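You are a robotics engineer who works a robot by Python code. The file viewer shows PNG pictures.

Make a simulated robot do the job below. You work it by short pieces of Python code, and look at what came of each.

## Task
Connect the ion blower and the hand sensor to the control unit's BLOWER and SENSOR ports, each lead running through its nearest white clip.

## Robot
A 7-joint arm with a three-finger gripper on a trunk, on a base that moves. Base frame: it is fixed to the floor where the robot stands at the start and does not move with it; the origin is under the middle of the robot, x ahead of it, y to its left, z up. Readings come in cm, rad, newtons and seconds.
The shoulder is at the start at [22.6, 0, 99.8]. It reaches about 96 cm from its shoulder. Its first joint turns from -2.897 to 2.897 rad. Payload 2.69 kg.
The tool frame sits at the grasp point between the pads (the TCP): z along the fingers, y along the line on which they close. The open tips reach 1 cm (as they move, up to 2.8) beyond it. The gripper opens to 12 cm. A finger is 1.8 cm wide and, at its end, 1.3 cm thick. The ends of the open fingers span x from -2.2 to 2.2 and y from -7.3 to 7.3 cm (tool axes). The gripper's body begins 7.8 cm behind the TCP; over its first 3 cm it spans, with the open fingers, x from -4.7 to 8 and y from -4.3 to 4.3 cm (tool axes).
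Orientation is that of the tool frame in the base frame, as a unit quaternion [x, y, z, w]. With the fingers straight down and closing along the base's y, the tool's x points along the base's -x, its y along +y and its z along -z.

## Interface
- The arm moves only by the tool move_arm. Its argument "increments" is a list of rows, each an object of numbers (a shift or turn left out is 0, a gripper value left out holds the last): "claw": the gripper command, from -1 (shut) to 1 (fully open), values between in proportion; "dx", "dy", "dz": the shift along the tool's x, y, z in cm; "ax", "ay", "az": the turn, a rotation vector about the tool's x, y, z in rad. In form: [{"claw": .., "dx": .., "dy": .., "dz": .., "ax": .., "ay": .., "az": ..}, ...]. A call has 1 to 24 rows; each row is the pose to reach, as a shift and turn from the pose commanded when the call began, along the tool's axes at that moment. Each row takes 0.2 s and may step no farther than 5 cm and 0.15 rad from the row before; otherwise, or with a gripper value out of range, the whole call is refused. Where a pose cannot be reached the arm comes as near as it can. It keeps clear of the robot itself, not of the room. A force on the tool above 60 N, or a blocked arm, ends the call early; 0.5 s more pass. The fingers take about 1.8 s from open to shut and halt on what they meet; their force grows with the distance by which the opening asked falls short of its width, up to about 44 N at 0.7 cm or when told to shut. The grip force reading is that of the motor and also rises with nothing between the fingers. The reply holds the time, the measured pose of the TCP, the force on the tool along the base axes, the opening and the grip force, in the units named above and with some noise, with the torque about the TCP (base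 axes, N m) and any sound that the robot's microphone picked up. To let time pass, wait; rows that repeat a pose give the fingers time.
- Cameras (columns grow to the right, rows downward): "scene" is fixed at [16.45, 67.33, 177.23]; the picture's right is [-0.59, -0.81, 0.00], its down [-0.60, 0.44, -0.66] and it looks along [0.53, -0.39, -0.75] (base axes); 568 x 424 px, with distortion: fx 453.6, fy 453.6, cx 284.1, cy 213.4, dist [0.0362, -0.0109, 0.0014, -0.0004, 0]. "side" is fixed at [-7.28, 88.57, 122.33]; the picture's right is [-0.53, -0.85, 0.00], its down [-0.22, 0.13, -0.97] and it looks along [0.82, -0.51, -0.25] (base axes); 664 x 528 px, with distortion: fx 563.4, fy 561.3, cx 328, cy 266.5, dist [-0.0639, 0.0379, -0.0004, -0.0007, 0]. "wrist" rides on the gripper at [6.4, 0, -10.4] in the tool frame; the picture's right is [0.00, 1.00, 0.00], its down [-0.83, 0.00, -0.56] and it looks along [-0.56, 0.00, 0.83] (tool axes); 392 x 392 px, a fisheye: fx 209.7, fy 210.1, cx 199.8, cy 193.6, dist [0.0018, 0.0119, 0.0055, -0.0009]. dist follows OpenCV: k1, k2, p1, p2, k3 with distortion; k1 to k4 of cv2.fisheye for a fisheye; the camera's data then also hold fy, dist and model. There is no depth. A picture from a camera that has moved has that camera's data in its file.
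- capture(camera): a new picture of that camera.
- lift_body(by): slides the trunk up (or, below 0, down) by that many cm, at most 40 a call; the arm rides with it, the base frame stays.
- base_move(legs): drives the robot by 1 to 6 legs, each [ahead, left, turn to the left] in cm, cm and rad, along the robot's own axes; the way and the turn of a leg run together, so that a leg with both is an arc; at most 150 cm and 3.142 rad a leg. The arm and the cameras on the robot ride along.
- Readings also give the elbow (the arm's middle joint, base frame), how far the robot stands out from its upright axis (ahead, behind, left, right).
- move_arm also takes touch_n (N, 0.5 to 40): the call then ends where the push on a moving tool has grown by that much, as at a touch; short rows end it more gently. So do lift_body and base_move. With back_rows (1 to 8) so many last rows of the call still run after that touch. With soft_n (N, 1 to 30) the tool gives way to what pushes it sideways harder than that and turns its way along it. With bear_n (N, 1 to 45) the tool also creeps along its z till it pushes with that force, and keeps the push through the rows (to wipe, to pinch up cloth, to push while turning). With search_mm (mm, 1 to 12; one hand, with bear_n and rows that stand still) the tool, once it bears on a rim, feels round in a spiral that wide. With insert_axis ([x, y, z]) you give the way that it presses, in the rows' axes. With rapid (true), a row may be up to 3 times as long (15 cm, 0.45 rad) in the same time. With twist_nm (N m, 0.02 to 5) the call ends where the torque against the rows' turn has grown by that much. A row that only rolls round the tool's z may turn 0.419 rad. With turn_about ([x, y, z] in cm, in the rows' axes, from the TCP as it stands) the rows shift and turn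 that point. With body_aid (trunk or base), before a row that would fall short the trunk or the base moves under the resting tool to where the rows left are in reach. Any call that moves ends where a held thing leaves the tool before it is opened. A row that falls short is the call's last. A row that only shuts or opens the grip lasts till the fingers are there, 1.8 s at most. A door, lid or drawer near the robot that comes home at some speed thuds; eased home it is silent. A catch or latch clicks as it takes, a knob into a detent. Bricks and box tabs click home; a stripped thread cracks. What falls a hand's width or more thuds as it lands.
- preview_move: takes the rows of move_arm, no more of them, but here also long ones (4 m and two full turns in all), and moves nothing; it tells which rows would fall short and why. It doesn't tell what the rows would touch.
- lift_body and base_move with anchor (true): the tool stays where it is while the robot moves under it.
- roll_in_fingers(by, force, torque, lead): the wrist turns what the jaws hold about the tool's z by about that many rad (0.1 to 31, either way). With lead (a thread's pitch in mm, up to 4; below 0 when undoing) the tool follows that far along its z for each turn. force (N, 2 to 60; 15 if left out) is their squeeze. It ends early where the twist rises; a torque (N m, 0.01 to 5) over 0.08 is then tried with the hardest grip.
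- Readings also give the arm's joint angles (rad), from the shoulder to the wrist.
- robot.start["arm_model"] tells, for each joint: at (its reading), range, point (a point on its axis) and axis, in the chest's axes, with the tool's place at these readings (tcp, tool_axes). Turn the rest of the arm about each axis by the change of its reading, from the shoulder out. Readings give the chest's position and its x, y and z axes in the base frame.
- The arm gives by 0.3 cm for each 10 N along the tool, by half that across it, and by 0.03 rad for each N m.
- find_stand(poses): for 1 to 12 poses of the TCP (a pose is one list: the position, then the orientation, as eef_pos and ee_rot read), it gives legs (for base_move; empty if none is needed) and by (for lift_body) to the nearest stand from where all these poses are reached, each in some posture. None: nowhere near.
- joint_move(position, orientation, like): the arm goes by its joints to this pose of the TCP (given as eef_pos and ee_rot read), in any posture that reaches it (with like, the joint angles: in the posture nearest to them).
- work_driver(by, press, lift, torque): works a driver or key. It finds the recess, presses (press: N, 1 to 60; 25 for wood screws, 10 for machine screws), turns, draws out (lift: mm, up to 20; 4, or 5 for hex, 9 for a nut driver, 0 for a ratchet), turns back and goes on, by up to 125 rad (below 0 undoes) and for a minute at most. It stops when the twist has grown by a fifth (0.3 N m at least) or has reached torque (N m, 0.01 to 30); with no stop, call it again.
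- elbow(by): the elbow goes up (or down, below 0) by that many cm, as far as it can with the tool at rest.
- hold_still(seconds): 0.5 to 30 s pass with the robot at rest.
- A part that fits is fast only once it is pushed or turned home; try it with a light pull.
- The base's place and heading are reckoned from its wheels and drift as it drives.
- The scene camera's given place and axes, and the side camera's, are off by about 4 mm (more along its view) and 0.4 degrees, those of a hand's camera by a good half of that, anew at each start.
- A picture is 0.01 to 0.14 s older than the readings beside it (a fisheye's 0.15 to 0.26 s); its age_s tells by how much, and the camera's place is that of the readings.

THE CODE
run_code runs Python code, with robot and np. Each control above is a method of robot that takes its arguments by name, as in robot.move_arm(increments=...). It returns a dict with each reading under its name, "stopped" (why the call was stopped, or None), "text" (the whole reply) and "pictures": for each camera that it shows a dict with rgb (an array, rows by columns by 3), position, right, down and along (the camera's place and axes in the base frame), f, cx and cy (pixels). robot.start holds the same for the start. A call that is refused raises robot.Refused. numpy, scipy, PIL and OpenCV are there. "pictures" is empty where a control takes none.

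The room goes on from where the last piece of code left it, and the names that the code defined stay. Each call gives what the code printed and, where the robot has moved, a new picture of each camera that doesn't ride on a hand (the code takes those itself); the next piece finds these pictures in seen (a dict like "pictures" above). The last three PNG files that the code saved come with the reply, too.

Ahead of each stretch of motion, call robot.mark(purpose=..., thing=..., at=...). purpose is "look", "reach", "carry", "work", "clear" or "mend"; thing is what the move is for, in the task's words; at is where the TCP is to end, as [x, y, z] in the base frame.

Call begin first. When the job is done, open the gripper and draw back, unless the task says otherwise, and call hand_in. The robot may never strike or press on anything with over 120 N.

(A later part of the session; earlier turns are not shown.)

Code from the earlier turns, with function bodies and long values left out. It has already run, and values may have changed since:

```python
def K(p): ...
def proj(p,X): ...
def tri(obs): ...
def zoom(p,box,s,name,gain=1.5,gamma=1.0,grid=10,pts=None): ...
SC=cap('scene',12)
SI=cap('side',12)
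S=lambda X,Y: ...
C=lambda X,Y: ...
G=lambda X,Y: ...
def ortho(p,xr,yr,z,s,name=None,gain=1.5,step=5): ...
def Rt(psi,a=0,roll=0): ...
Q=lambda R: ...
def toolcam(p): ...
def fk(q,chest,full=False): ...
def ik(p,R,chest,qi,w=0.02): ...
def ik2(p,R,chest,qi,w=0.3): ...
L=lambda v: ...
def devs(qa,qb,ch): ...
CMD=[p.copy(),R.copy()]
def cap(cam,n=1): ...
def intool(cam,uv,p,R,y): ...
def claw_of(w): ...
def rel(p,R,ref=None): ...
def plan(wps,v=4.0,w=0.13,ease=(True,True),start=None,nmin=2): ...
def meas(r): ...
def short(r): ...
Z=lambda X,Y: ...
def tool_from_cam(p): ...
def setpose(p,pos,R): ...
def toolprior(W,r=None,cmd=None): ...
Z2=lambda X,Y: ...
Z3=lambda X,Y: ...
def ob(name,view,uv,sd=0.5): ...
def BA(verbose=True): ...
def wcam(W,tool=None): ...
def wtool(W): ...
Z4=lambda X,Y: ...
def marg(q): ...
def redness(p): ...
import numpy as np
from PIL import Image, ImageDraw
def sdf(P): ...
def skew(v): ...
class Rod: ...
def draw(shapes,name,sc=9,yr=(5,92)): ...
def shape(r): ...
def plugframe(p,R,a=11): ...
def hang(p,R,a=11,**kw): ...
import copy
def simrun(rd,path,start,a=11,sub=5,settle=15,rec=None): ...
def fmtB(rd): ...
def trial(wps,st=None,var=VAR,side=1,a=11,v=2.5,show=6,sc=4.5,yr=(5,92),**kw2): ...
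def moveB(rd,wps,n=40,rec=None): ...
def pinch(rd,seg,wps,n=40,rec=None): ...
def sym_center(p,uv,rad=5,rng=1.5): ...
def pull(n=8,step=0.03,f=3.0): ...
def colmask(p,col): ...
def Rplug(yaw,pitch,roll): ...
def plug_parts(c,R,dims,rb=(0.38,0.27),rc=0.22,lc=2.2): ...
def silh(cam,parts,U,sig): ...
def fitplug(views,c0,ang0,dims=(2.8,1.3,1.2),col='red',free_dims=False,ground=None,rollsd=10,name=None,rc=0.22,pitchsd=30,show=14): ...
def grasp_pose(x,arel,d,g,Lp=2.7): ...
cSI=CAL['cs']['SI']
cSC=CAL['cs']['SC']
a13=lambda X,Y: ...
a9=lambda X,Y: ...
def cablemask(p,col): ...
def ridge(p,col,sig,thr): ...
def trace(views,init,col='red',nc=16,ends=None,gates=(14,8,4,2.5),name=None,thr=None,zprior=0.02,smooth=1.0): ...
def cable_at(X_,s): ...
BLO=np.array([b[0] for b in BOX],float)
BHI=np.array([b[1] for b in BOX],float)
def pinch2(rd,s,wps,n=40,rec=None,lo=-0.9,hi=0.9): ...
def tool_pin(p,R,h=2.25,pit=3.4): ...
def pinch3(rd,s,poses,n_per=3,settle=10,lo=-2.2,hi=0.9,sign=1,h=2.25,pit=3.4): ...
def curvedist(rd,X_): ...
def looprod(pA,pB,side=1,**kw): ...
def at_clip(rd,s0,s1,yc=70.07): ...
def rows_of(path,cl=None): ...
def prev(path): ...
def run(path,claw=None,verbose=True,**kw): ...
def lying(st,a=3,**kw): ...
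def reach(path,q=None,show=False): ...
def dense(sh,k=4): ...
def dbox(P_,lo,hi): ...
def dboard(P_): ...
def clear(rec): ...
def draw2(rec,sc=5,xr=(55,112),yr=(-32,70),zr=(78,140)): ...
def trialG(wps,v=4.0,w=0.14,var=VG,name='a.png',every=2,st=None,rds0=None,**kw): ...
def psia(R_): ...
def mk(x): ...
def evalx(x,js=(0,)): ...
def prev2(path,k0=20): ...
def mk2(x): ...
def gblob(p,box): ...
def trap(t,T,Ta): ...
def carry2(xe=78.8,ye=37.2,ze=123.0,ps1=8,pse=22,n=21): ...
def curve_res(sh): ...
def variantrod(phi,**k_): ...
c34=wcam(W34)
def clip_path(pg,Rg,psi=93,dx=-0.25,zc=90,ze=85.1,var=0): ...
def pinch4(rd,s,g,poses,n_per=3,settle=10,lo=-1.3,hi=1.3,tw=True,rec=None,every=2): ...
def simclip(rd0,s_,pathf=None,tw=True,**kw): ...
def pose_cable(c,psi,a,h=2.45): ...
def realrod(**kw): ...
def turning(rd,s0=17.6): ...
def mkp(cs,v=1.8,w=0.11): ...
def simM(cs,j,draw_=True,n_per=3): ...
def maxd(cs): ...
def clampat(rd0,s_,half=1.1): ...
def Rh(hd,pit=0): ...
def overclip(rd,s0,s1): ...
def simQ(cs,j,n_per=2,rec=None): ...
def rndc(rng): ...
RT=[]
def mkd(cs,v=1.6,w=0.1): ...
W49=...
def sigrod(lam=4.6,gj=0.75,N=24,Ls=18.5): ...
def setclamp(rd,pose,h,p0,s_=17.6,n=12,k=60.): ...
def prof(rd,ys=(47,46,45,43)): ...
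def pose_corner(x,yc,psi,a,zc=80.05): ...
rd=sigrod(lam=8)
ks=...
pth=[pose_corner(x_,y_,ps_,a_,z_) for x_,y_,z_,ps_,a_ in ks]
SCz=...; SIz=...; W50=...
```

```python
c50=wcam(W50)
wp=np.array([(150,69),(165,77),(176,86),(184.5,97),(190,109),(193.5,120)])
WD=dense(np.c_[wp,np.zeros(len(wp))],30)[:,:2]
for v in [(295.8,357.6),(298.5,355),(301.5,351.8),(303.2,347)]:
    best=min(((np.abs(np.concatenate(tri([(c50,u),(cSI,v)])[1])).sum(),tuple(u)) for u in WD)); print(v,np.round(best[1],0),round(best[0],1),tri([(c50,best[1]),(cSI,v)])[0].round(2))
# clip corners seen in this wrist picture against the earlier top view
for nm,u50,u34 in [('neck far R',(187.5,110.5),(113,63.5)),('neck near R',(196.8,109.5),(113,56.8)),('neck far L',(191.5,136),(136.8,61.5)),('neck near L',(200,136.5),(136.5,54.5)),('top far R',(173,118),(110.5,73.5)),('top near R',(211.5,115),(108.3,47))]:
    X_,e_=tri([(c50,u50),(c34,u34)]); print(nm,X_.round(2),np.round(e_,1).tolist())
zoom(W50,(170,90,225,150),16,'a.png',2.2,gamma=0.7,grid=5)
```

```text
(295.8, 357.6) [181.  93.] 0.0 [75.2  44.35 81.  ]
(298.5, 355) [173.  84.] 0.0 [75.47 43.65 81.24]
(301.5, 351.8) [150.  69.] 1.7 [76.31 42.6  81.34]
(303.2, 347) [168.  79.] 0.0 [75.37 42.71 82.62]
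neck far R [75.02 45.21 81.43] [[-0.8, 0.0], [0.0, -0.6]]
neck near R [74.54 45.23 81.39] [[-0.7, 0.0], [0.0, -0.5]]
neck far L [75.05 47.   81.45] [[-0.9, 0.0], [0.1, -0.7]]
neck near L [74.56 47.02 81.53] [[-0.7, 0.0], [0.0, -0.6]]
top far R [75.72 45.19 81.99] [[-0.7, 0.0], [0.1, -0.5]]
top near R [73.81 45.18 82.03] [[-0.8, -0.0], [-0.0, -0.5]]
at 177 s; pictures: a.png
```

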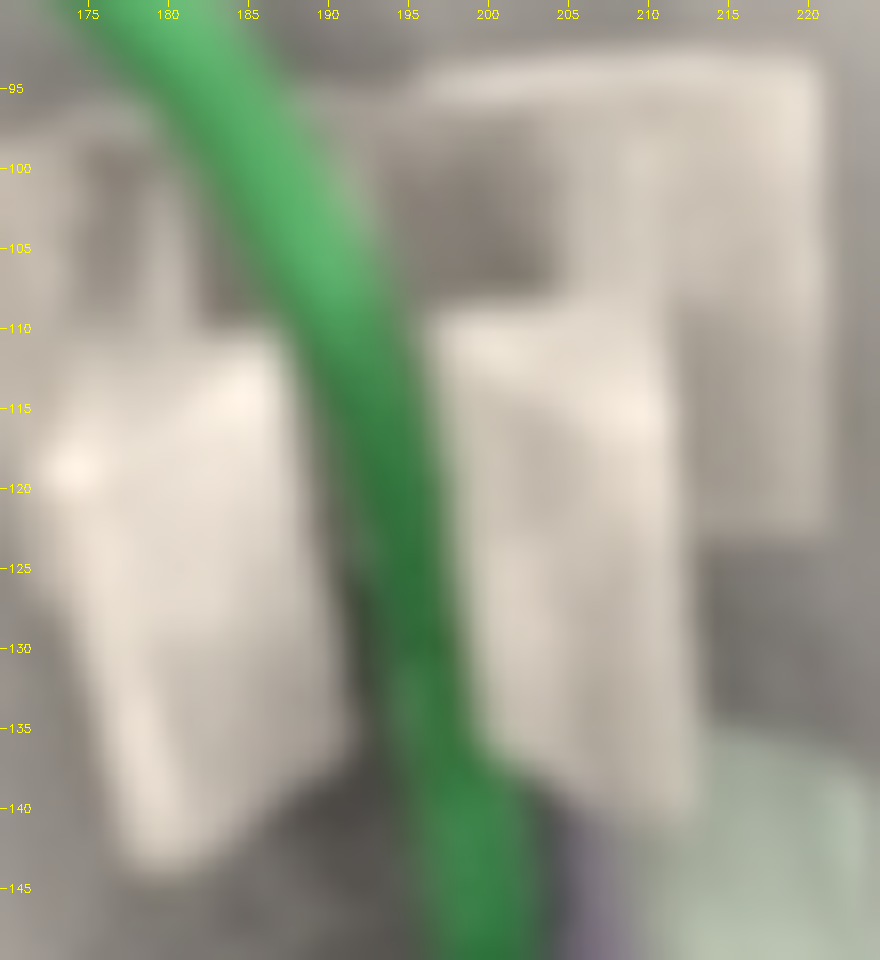

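```python
CMD[0],CMD[1]=W50['tool'][0].copy(),W50['tool'][1].copy(); S6=(CMD[0].copy(),CMD[1].copy())
BLO0,BHI0=BLO.copy(),BHI.copy()
init=np.array([(84.9,40.15,83.84),(81,40.3,83.3),(77.6,41.4,82),(75.6,43.6,81.2),(74.75,46,81),(74.65,48,81),(74.8,50,81.3),(74.8,52,81.9),(74,53.8,83),(72.5,55,83.3),(71.4,55.7,82),(72,55.6,80.5),(75,54.3,80.3),(78,52.7,81.4),(81,51.9,82.9),(84.9,51.45,83.84)])
def fitrod(rd0,X_):
    rd=copy.deepcopy(rd0); Xd=dense(X_,20); sl=np.r_[0,np.cumsum(np.linalg.norm(np.diff(Xd,axis=0),axis=1))]
    sa=(rd.seg+rd.loc[:,0]/rd.l)*rd.l; idx=np.where(rd.seg<rd.N)[0]; s2_=np.interp(sa[idx],[0,17.6,rd.N*rd.l],[0,17.6,sl[-1]])
    tg=np.stack([np.interp(s2_,sl,Xd[:,k]) for k in range(3)],1); cur=rd.P[idx].copy()
    for j in range(1,16):
        rd.pins=rd.basep+[(i,x,0.3) for i,x in zip(idx,cur+(tg-cur)*min(1,j/10))]; rd.step(rd.p0,rd.R0)
    return rd,sl[-1]
RF=[]
for j in (3,4,0):
    rd,Lx=fitrod(RT[j],init); pinch4(rd,17.6,None,[S6],settle=15); print(Lx,round(turning(rd)),round(curvedist(rd,dense(init,6)),2),overclip(rd,11,17)); RF.append(rd)
zoom(SIz,(220,310,330,390),7,'a.png',1.8,grid=10,pts=proj(cSI,RF[0].x)); zoom(SCz,(150,245,230,330),8,'b.png',1.8,grid=10,pts=proj(cSC,RF[0].x)); zoom(W50,(0,0,392,392),2,'c.png',1.6,grid=50,pts=proj(c50,RF[0].x))
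```

```text
41.488437278618136 -87 0.55 [[74.48, 74.63, 74.9], [80.55, 80.47, 80.48]]
41.488437278618136 -86 0.55 [[74.67, 74.81, 75.05], [80.52, 80.45, 80.46]]
41.488437278618136 -92 0.43 [[74.5, 74.61, 74.94], [80.63, 80.5, 80.5]]
at 177 s; pictures: a.png, b.png, c.png
```

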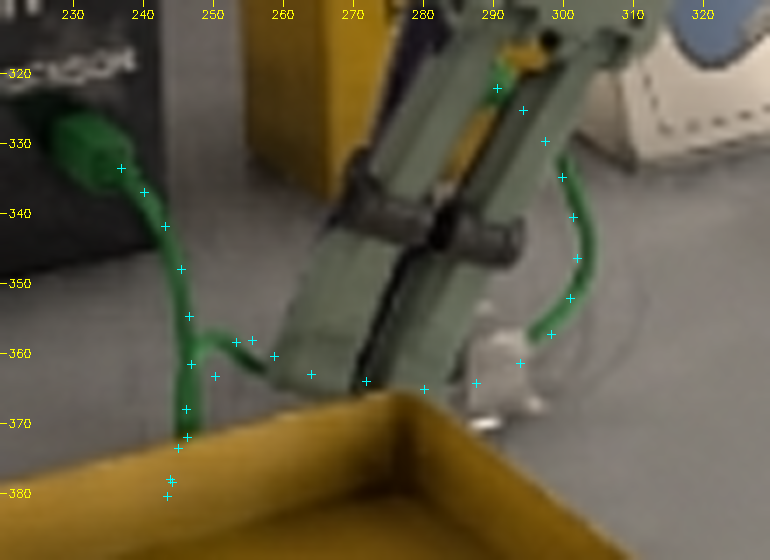

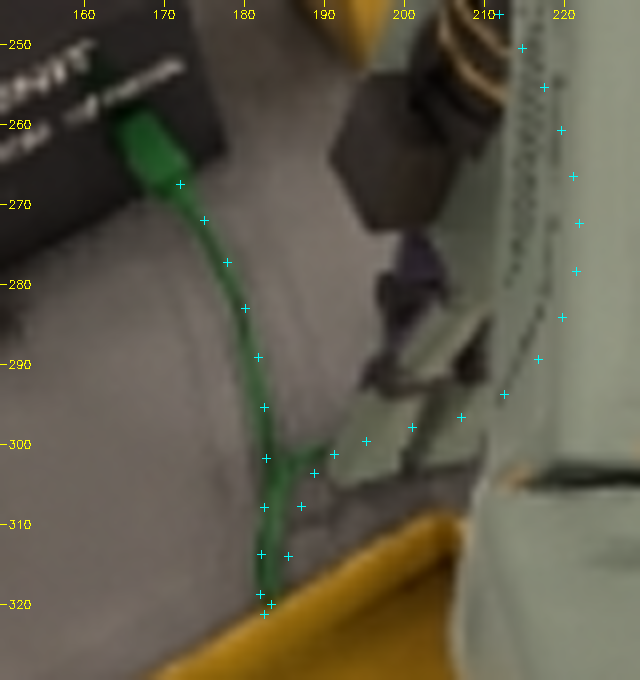

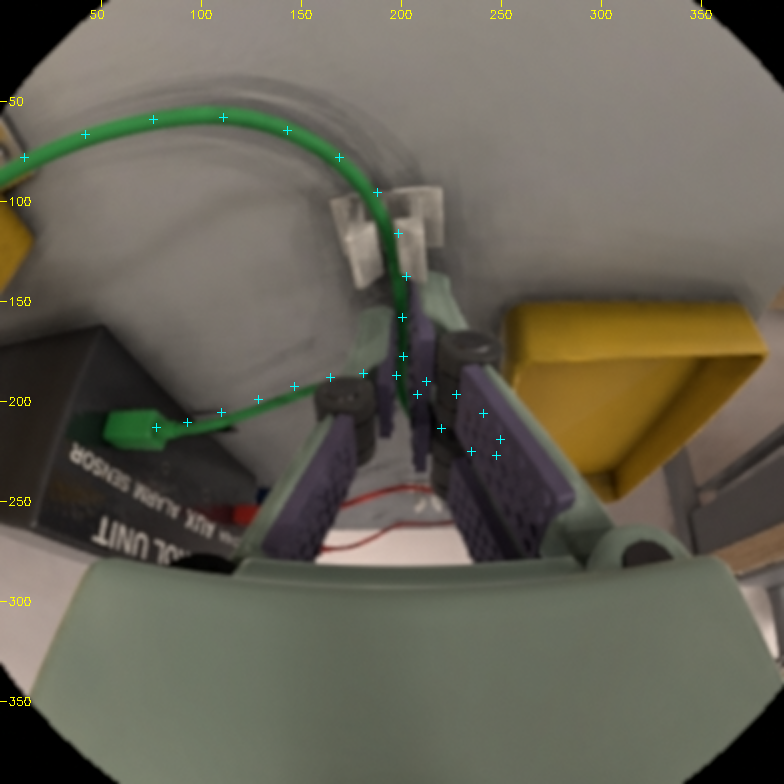

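```python
cb=[((73.6,45.2,81.3),(74.54,47,81.95)),((75.02,45.2,81.3),(75.95,47,81.95)),((73.5,45.2,80),(74.05,47,81.95)),((75.5,45.2,80),(76.05,47,81.95))]
BLO=np.vstack([BLO0,[b[0] for b in cb]]); BHI=np.vstack([BHI0,[b[1] for b in cb]])
skew_pose=pose_corner(73.95,48.1,98,20,80.12); print(skew_pose[0])
ims=[]
for pre in (None,skew_pose):
    row=[]
    for rd0 in RF:
        rd=copy.deepcopy(rd0); rec=[shape(rd)]
        if pre is not None: pinch4(rd,17.6,None,plan([pre],v=0.3,w=0.06,start=S6),rec=rec,every=9)
        rd.pins=rd.basep
        for k in range(50):
            rd.step(rd.p0,rd.R0)
            if k in (2,6,15,49): rec.append(shape(rd))
        D=dense(rd.x[:int(20/rd.l)],10); D=D[np.argsort(D[:,1])]; ys=np.array([47,46.1,45.2]); print(pre is not None,np.round([np.interp(ys,D[:,1],D[:,0]),np.interp(ys,D[:,1],D[:,2])],2).tolist(),round(turning(rd)),rd.x[int(17/rd.l):int(32/rd.l),2].max().round(1))
        row.append(draw2(rec,yr=(35,63),xr=(63,90),zr=(78,92),sc=8))
    ims.append(np.hstack(row))
Image.fromarray(np.vstack(ims)).save('a.png')
```

```text
[73.8 49.2 83.5]
False [[73.82, 74.77, 75.64], [81.18, 81.06, 81.11]] -149 83.9
False [[73.88, 74.78, 75.61], [81.15, 81.04, 81.09]] -149 83.9
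False [[73.78, 74.7, 75.55], [81.23, 81.09, 81.07]] -140 83.8
True [[74.12, 74.72, 75.35], [80.92, 81.03, 81.19]] -116 85.9
True [[74.18, 74.73, 75.33], [80.89, 81.0, 81.15]] -122 84.3
True [[74.09, 74.7, 75.33], [80.92, 81.05, 81.2]] -106 86.2
at 177 s; pictures: a.png
```

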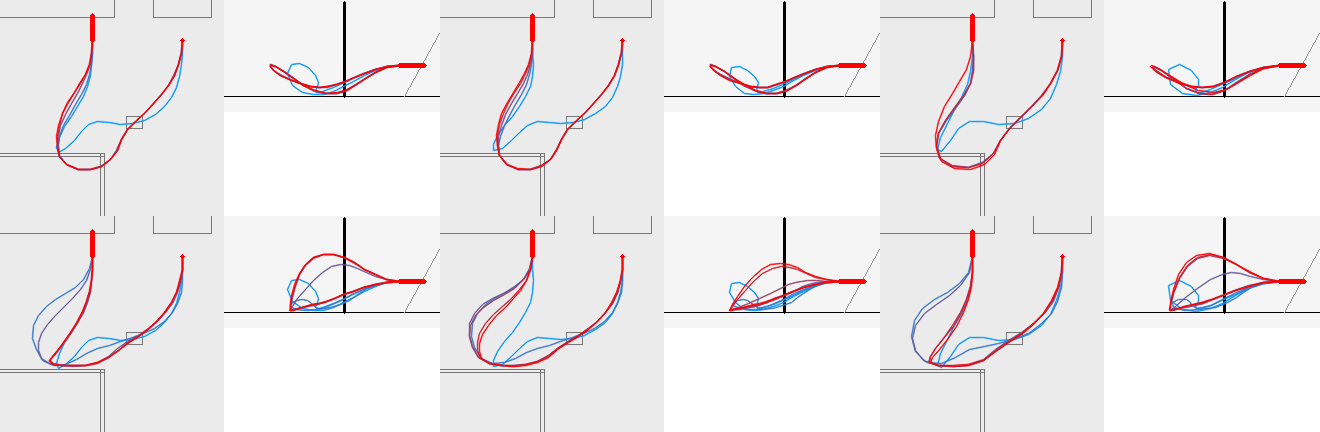

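```python
sk=[pose_corner(74.3,48.08,89,22,80.12),pose_corner(74.12,47.95,94,17,80.12),pose_corner(74.05,47.8,98,11,80.12)]
pth=plan(sk,v=0.3,w=0.07); print(len(pth),pth[-1][0])
for p_,R_ in pth: print((p_+R_@[2.2,0,2.8]).round(2),(p_+R_@[-2.2,0.75+1.45,2.8]).round(2),psia(R_))
rd=copy.deepcopy(RF[0]); pinch4(rd,17.6,None,pth); print(overclip(rd,11,17),round(turning(rd)),rd.x[int(17/rd.l):int(32/rd.l),2].max().round(1))
if prev(pth):
    r=run(pth+[pth[-1]]*2,-1,touch_n=4)
    W51=cap('wrist',8); toolprior(W51,r,None if r['stopped'] else CMD); print(W51['tool'][0],psia(W51['tool'][1]))
    SI1_=cap('side',8)
    zoom(W51,(140,60,260,190),7,'a.png',1.6,grid=10); zoom(SI1_,(200,310,330,400),7,'b.png',1.8,grid=10); zoom(W51,(0,0,392,392),2,'c.png',1.6,grid=50)
```

```text
7 [73.82 49.41 83.29]
[74.48 48.16 80.08] [72.6  52.35 81.82] (np.float64(85.5), np.float64(23.5))
[74.34 48.1  80.11] [72.27 52.23 81.79] (np.float64(88.2), np.float64(22.4))
[74.21 48.01 80.13] [71.95 52.11 81.64] (np.float64(90.9), np.float64(20.1))
[74.13 47.96 80.12] [71.68 52.02 81.45] (np.float64(93.5), np.float64(17.5))
[74.08 47.89 80.12] [71.47 51.91 81.23] (np.float64(95.6), np.float64(14.6))
[74.06 47.83 80.12] [71.33 51.82 81.05] (np.float64(97.2), np.float64(12.2))
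[74.05 47.8  80.12] [71.27 51.77 80.96] (np.float64(98.0), np.float64(11.0))
[[74.65, 74.92, 75.2], [80.87, 80.88, 80.94]] -114 81.0
every row is in reach
t 178.7 pos [73.86, 49.33, 83.24] F [0.7, -0.4, 0.4] T [-0.01, -0.02, 0.01] w 0.27 gf 43.9 q [-1.726, 1.723, 1.477, 2.129, -1.583, -1.667, -2.107] stopped: None
   > mean force: [-0.33, 0.24, -0.16]
   > joints allow a turn about the tool's z of: [5.061, -0.873]
   elbow [39.95, 55.88, 105.96] err to last row [ 0.04 -0.08 -0.05] [ 0.15 -0.02 -0.02]
[73.81 49.36 83.28] (np.float64(98.1), np.float64(11.1))
at 179 s; pictures: scene, side, a.png, b.png, c.png
```

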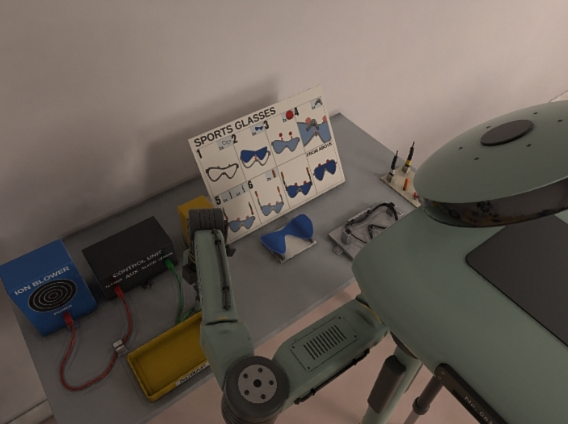

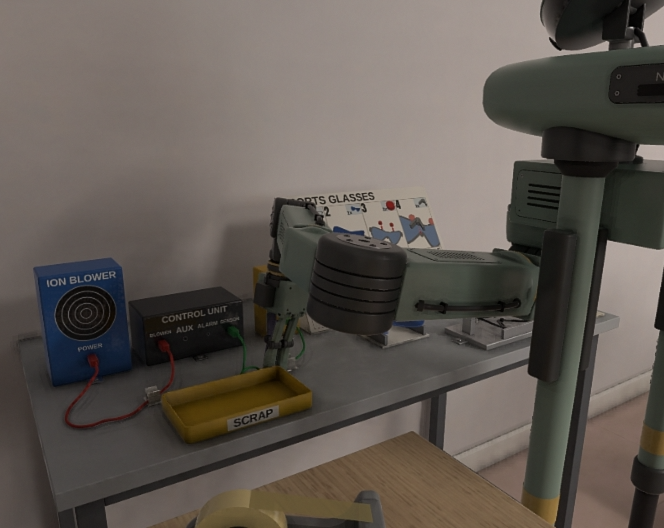

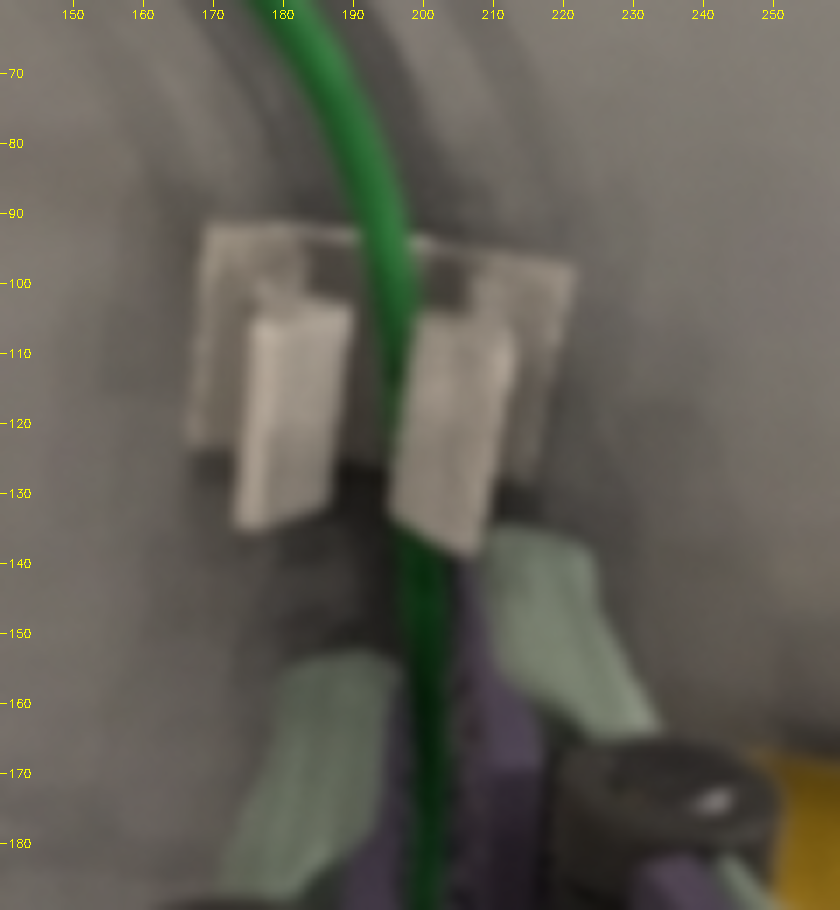

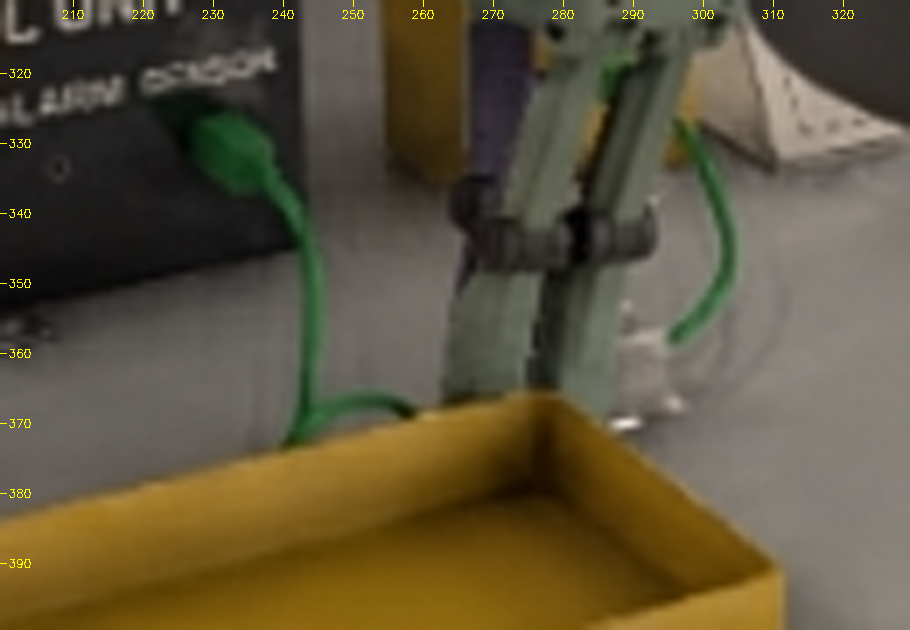

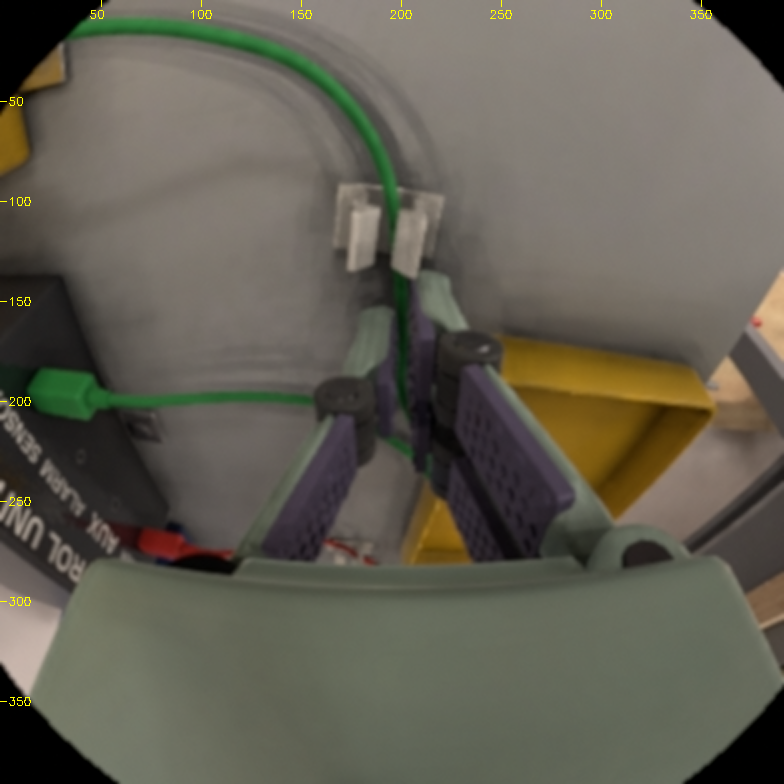

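```python
robot.mark(purpose='clear',thing='green lead in the right clip',at=[72.8,50.3,92])
p_=CMD[0]+[0.05,0.1,0.1]
r=run([(p_,CMD[1])]*4,claw_of(1.4))
W52=cap('wrist',8); toolprior(W52,r,CMD)
SI2_=cap('side',8)
zoom(W52,(140,60,260,230),6,'a.png',1.6,grid=10); zoom(SI2_,(200,310,330,400),7,'b.png',1.8,grid=10)
```

```text
t 179.6 pos [73.96, 49.35, 83.5] F [-0.3, 0.6, -0.9] T [0.02, -0.02, 0.0] w 1.37 gf 0.1 q [-1.724, 1.723, 1.477, 2.126, -1.585, -1.667, -2.105] stopped: None
   > mean force: [-0.05, -0.2, -0.12]
   > joints allow a turn about the tool's z of: [5.061, -0.873]
   elbow [39.96, 56.11, 105.77] err to last row [ 0.09 -0.16  0.11] [ 0.15 -0.02 -0.02]
at 180 s; pictures: scene, side, a.png, b.png
```

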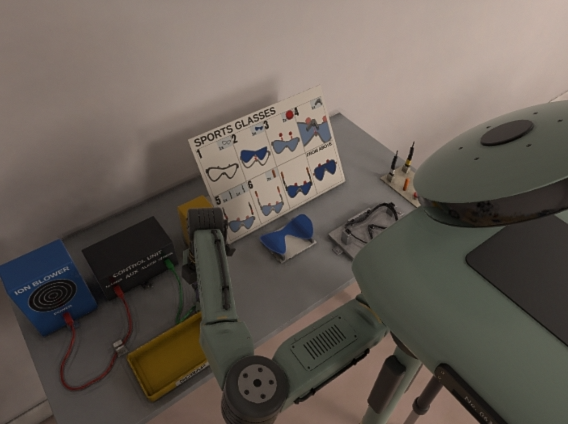

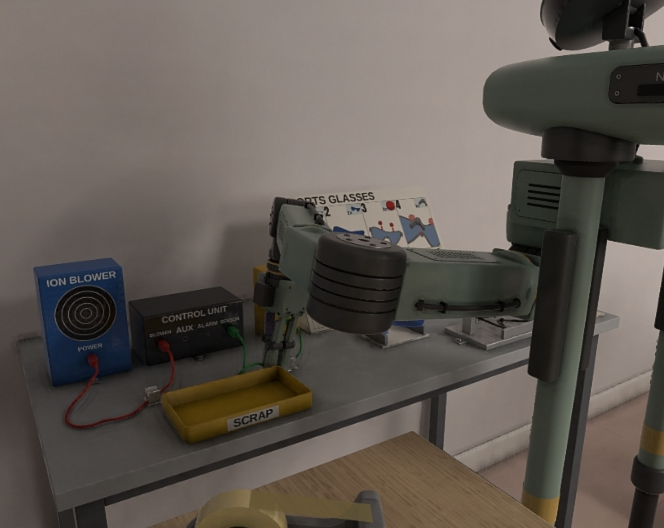

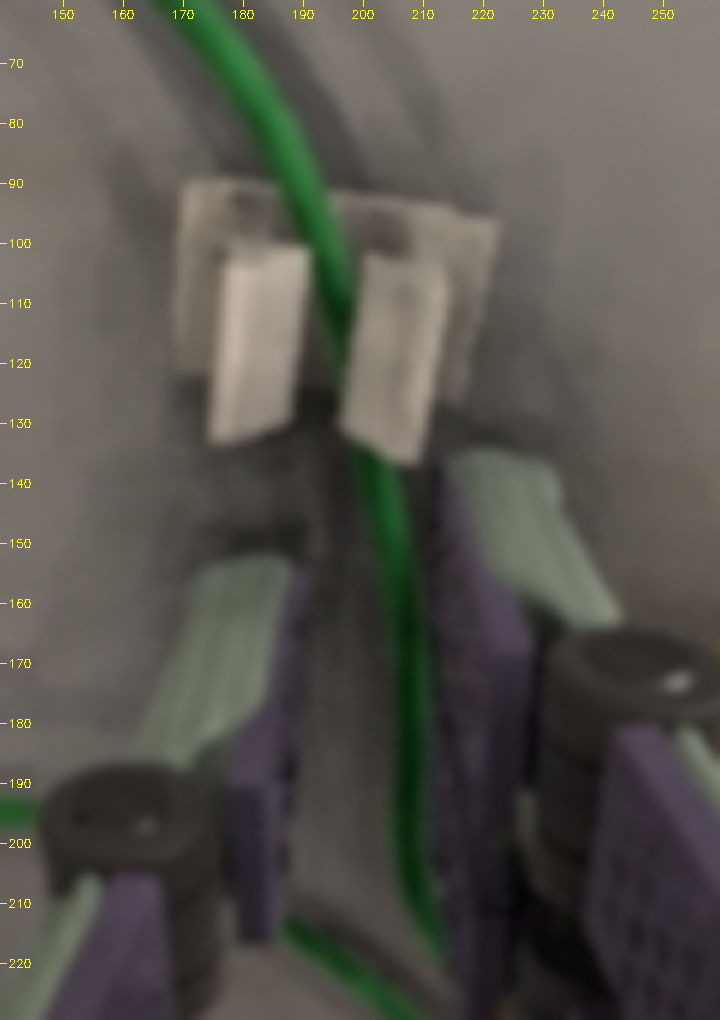

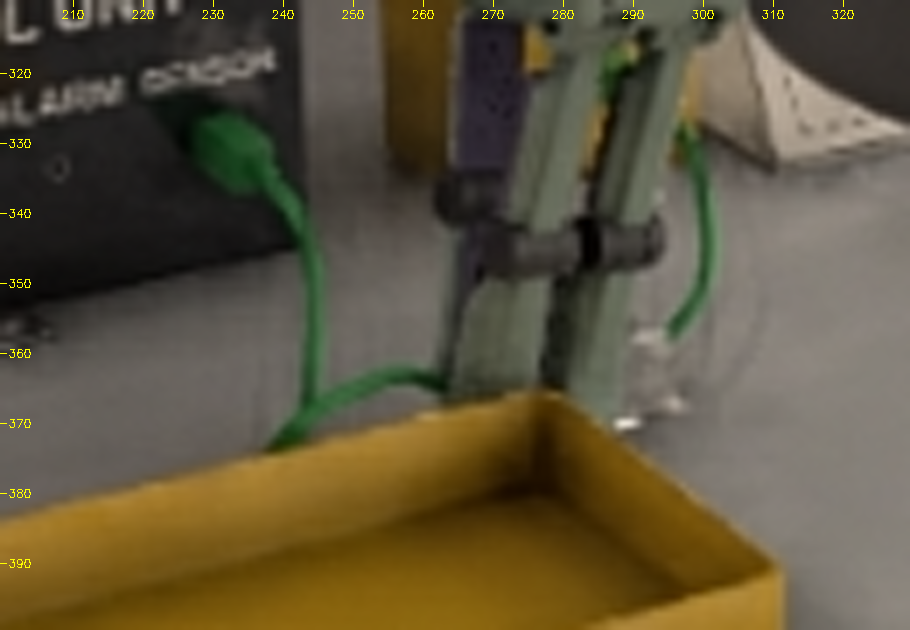

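```python
p0_=CMD[0].copy()
pth=plan([(p0_+[0,0.1,1.6],Rt(100,10)),(p0_+[-0.3,0.2,3.2],Rt(102,8)),(p0_+[-0.8,0.3,5.5],Rt(100,5))],v=0.9,w=0.05)
cl=[claw_of(1.4) if p_[2]<86.0 else claw_of(4.0) for p_,R_ in pth]
r=run(pth+[pth[-1]]*2,cl+[cl[-1]]*2)
W53=cap('wrist',8); toolprior(W53,r,CMD)
SI3_=cap('side',8); SC3_=cap('scene',8)
zoom(W53,(0,0,392,392),3,'a.png',1.6,grid=50); zoom(SI3_,(200,300,330,400),7,'b.png',1.8,grid=10)
ortho(wcam(W53),(68,80),(40,54),81.4,70,'c.png',gain=1.6,step=1);
```

```text
t 181.7 pos [73.16, 49.69, 88.92] F [0.1, 0.4, -0.2] T [-0.01, 0.0, -0.01] w 3.99 gf 0.1 q [-1.763, 1.749, 1.339, 2.046, -1.761, -1.733, -2.049] stopped: None
   > mean force: [-0.05, -0.6, -0.14]
   > joints allow a turn about the tool's z of: [5.061, -0.873]
   elbow [38.72, 55.63, 107.17] err to last row [ 0.09 -0.12  0.03] [-0.05  0.13 -0.09]
at 182 s; pictures: scene, side, a.png, b.png, c.png
```

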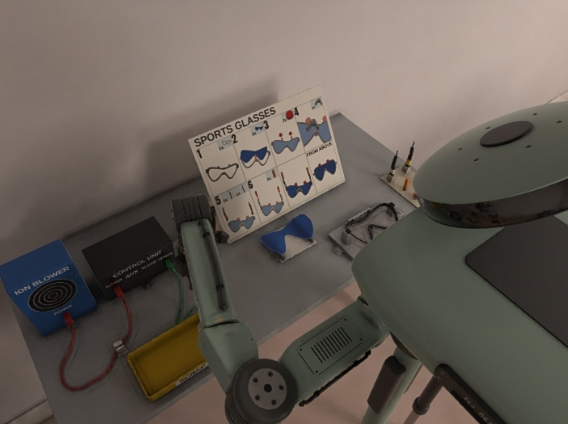

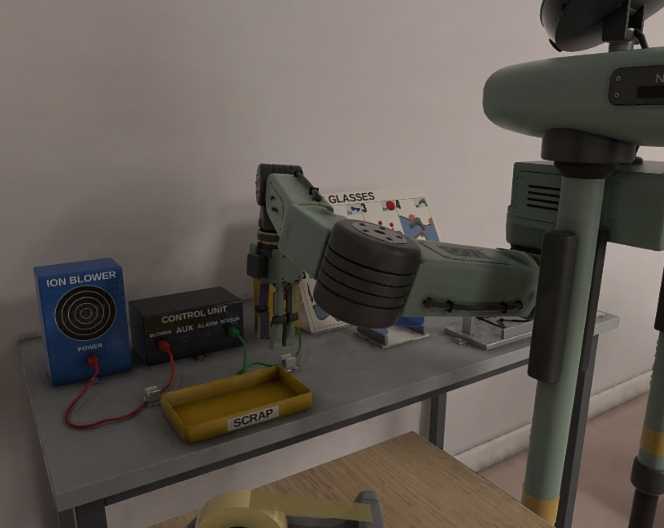

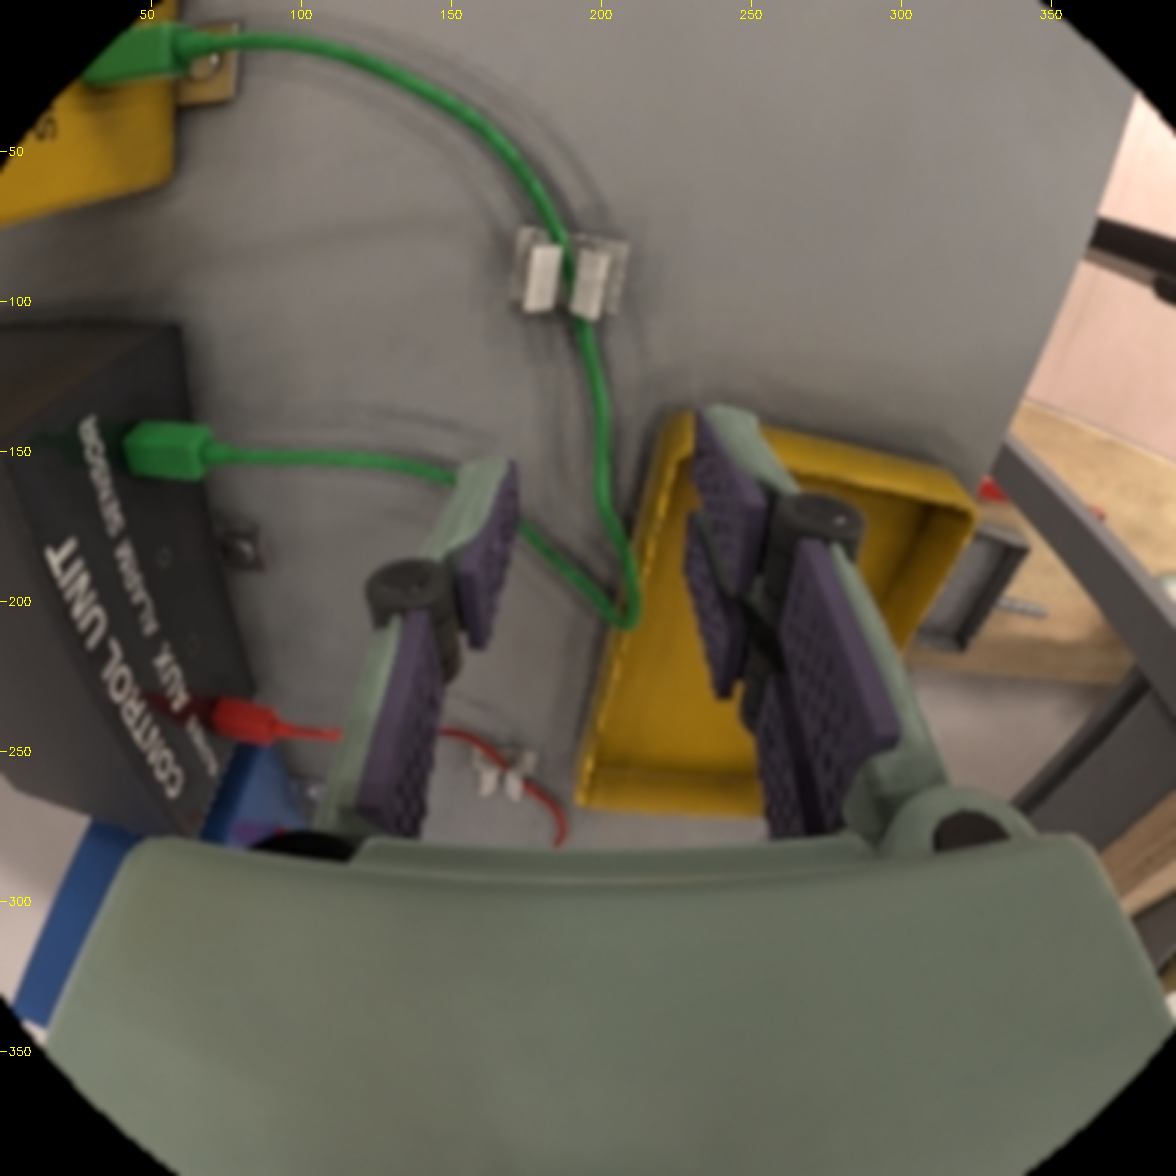

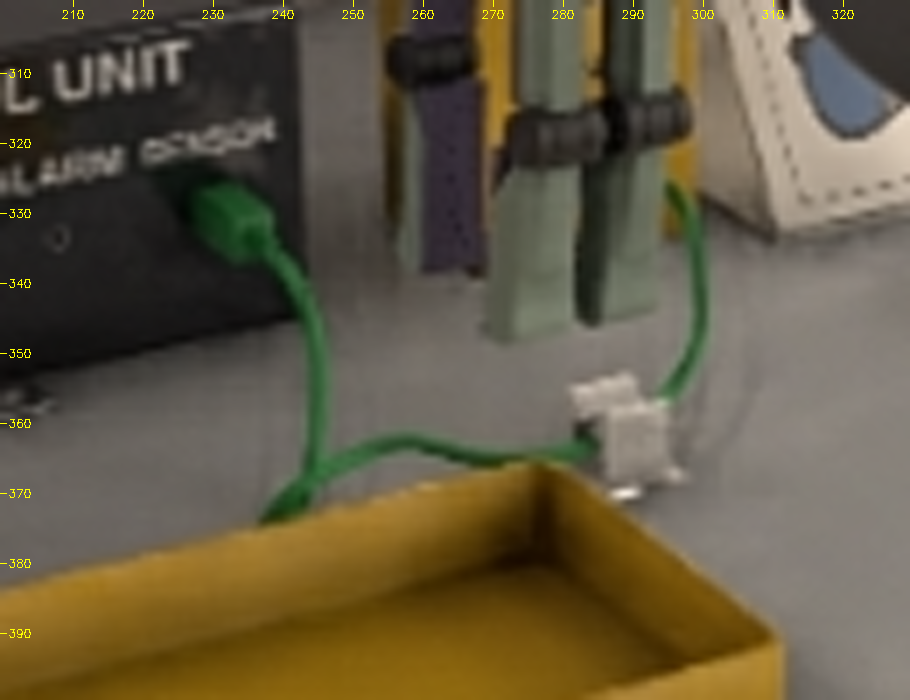

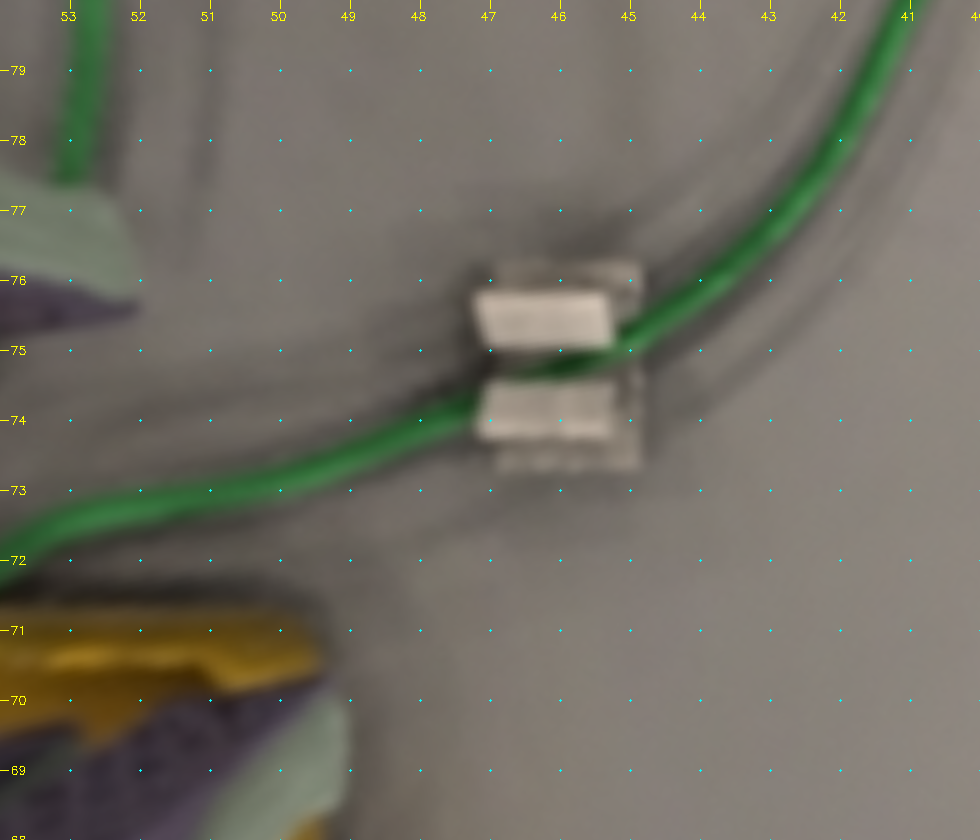

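```python
fin_=(np.array([70.,27,104]),Rt(60,5))
pth=plan([((72,47,95),Rt(94,5)),fin_],v=3.5,w=0.1); print(len(pth))
if prev(pth):
    robot.mark(purpose='clear',thing='both leads',at=L(fin_[0]))
    r=run(pth,list(np.linspace(claw_of(4.0),1,len(pth))))
    SIf1=cap('side',8)
    r=robot.hold_still(seconds=3); short(r)
    W54=cap('wrist',8); toolprior(W54,r,CMD); SIf2=cap('side',12); SCf2=cap('scene',12)
    zoom(SIf2,(20,250,340,450),4,'a.png',1.7,grid=20); zoom(SCf2,(0,190,260,410),4,'b.png',1.7,grid=20); zoom(W54,(0,0,392,392),3,'c.png',1.6,grid=50)
```

```text
11
every row is in reach
t 184.4 pos [70.02, 27.14, 104.11] F [-0.3, -0.4, 0.2] T [0.01, -0.02, -0.04] w 12.0 gf 0.1 q [-1.466, 1.957, 0.857, 2.21, -2.246, -1.873, -2.011] stopped: None
   > joints allow a turn about the tool's z of: [5.061, 0.0]
   elbow [48.17, 52.15, 115.79] err to last row [0.02 0.14 0.11] [-0.01 -0.16 -0.2 ]
t 187.4 pos [70.03, 27.17, 104.09] F [-0.9, -0.7, 0.4] T [-0.03, 0.02, 0.02] w 12.0 gf 0.1 q [-1.468, 1.955, 0.857, 2.21, -2.246, -1.873, -2.009] stopped: None
   > mean force: [0.02, 0.01, 0.13]
at 187 s; pictures: scene, side, a.png, b.png, c.png
```

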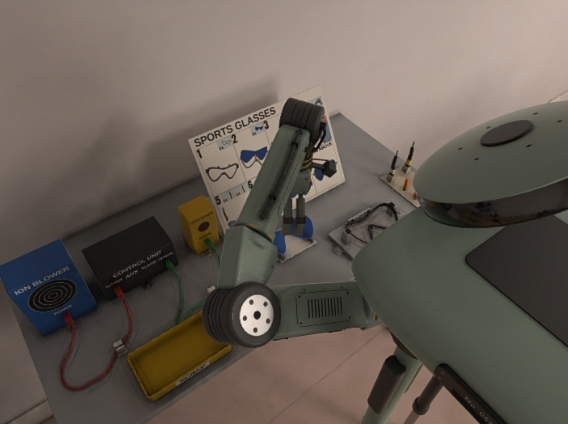

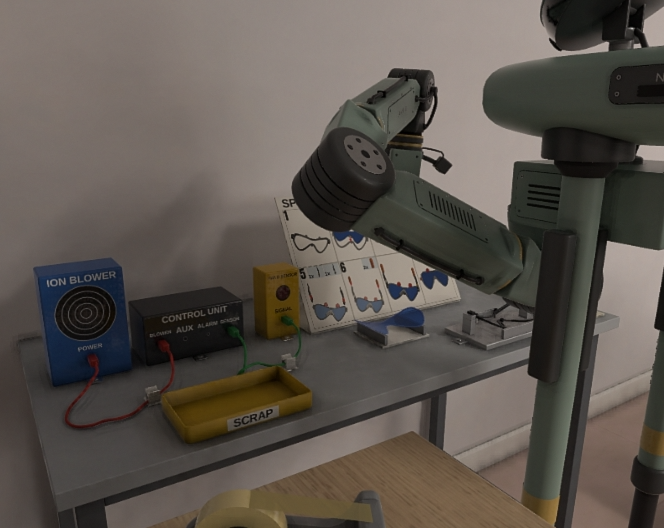

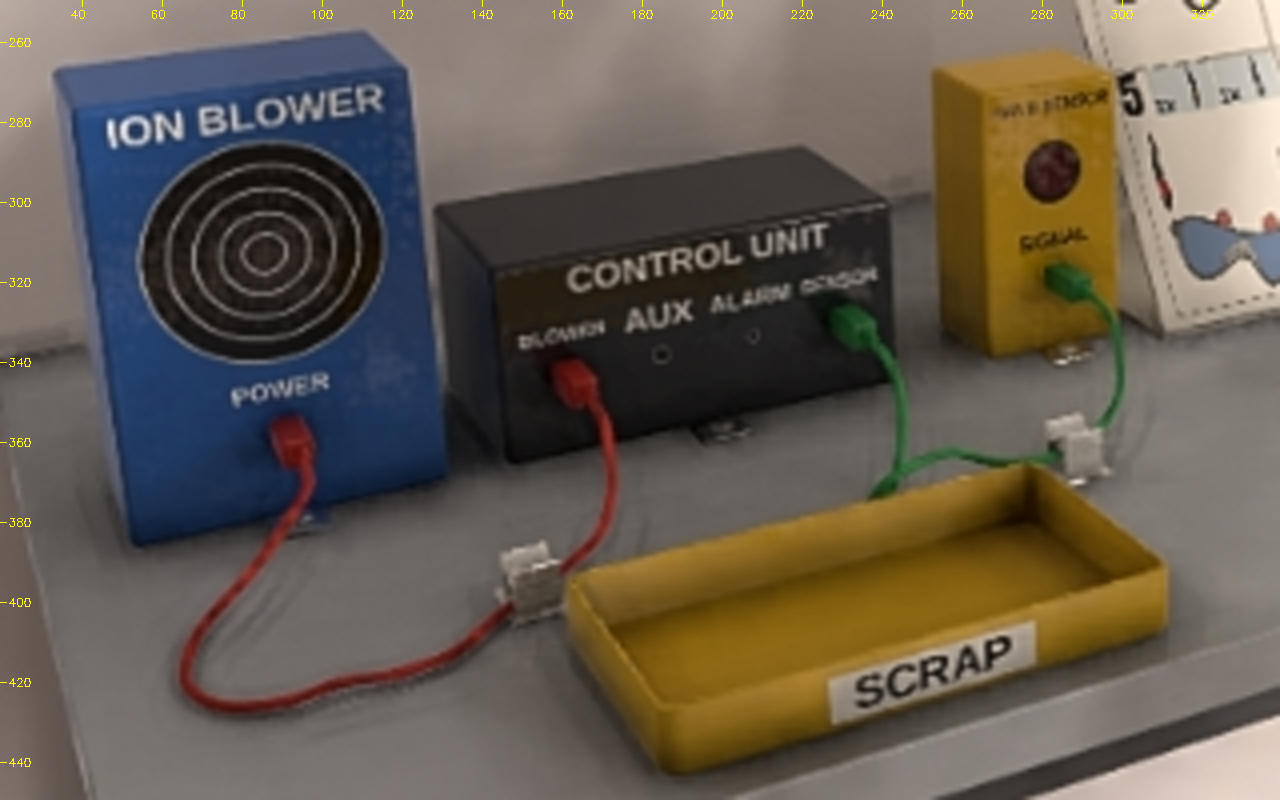

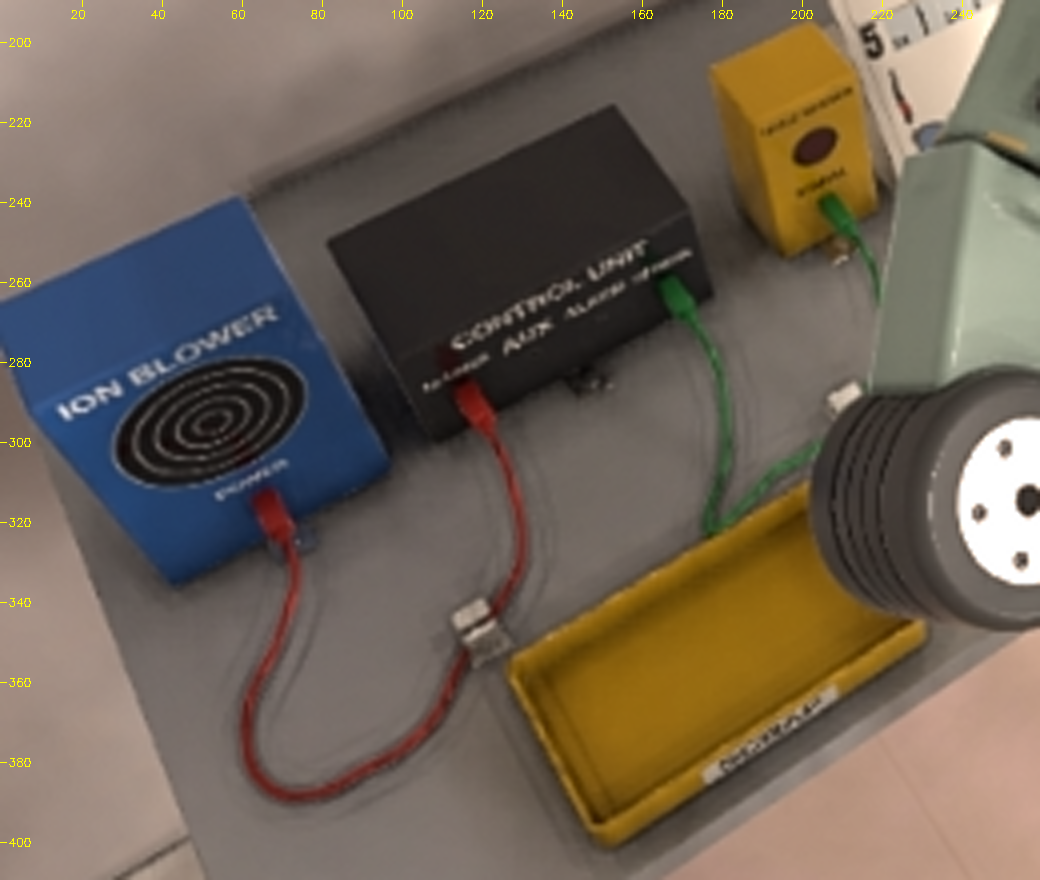

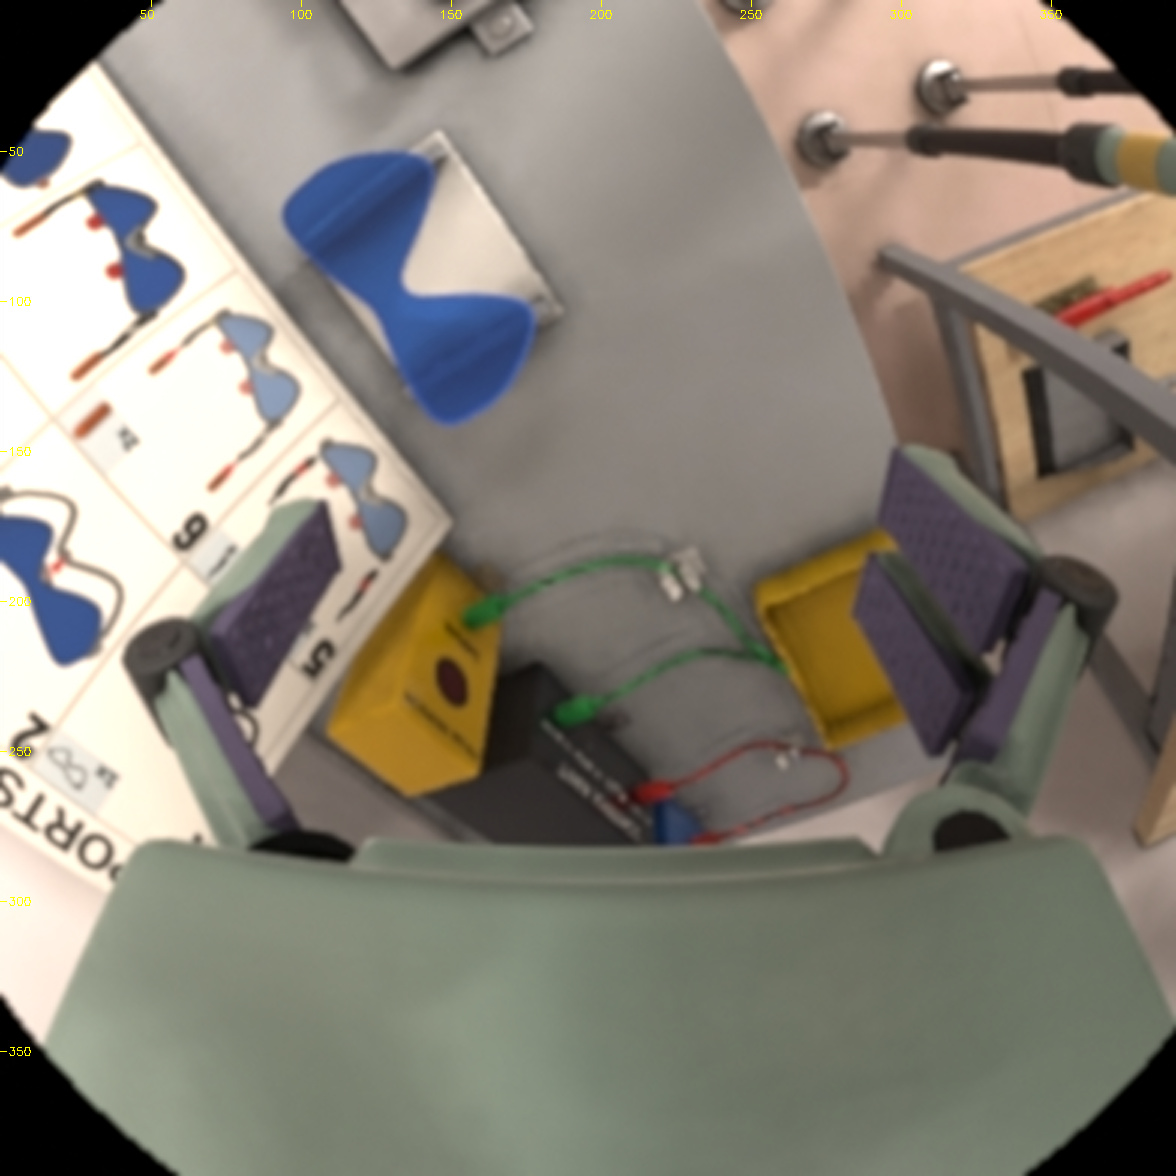

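```python
def blend(A_,B_,box,s,name):
    a=A_['rgb'].astype(float).mean(2); b=B_['rgb'].astype(float).mean(2); x0,y0,x1,y1=box; b=b*np.median(a[y0:y1,x0:x1])/np.median(b[y0:y1,x0:x1])
    zoom(dict(rgb=np.stack([a,b,b],2)),box,s,name,1.7,grid=20)
blend(SI,SIf2,(20,240,630,450),2,'a.png'); blend(SC,SCf2,(0,100,440,410),3,'b.png'); blend(SIf1,SIf2,(50,300,330,440),4,'c.png')
```

```text
at 187 s; pictures: a.png, b.png, c.png
```

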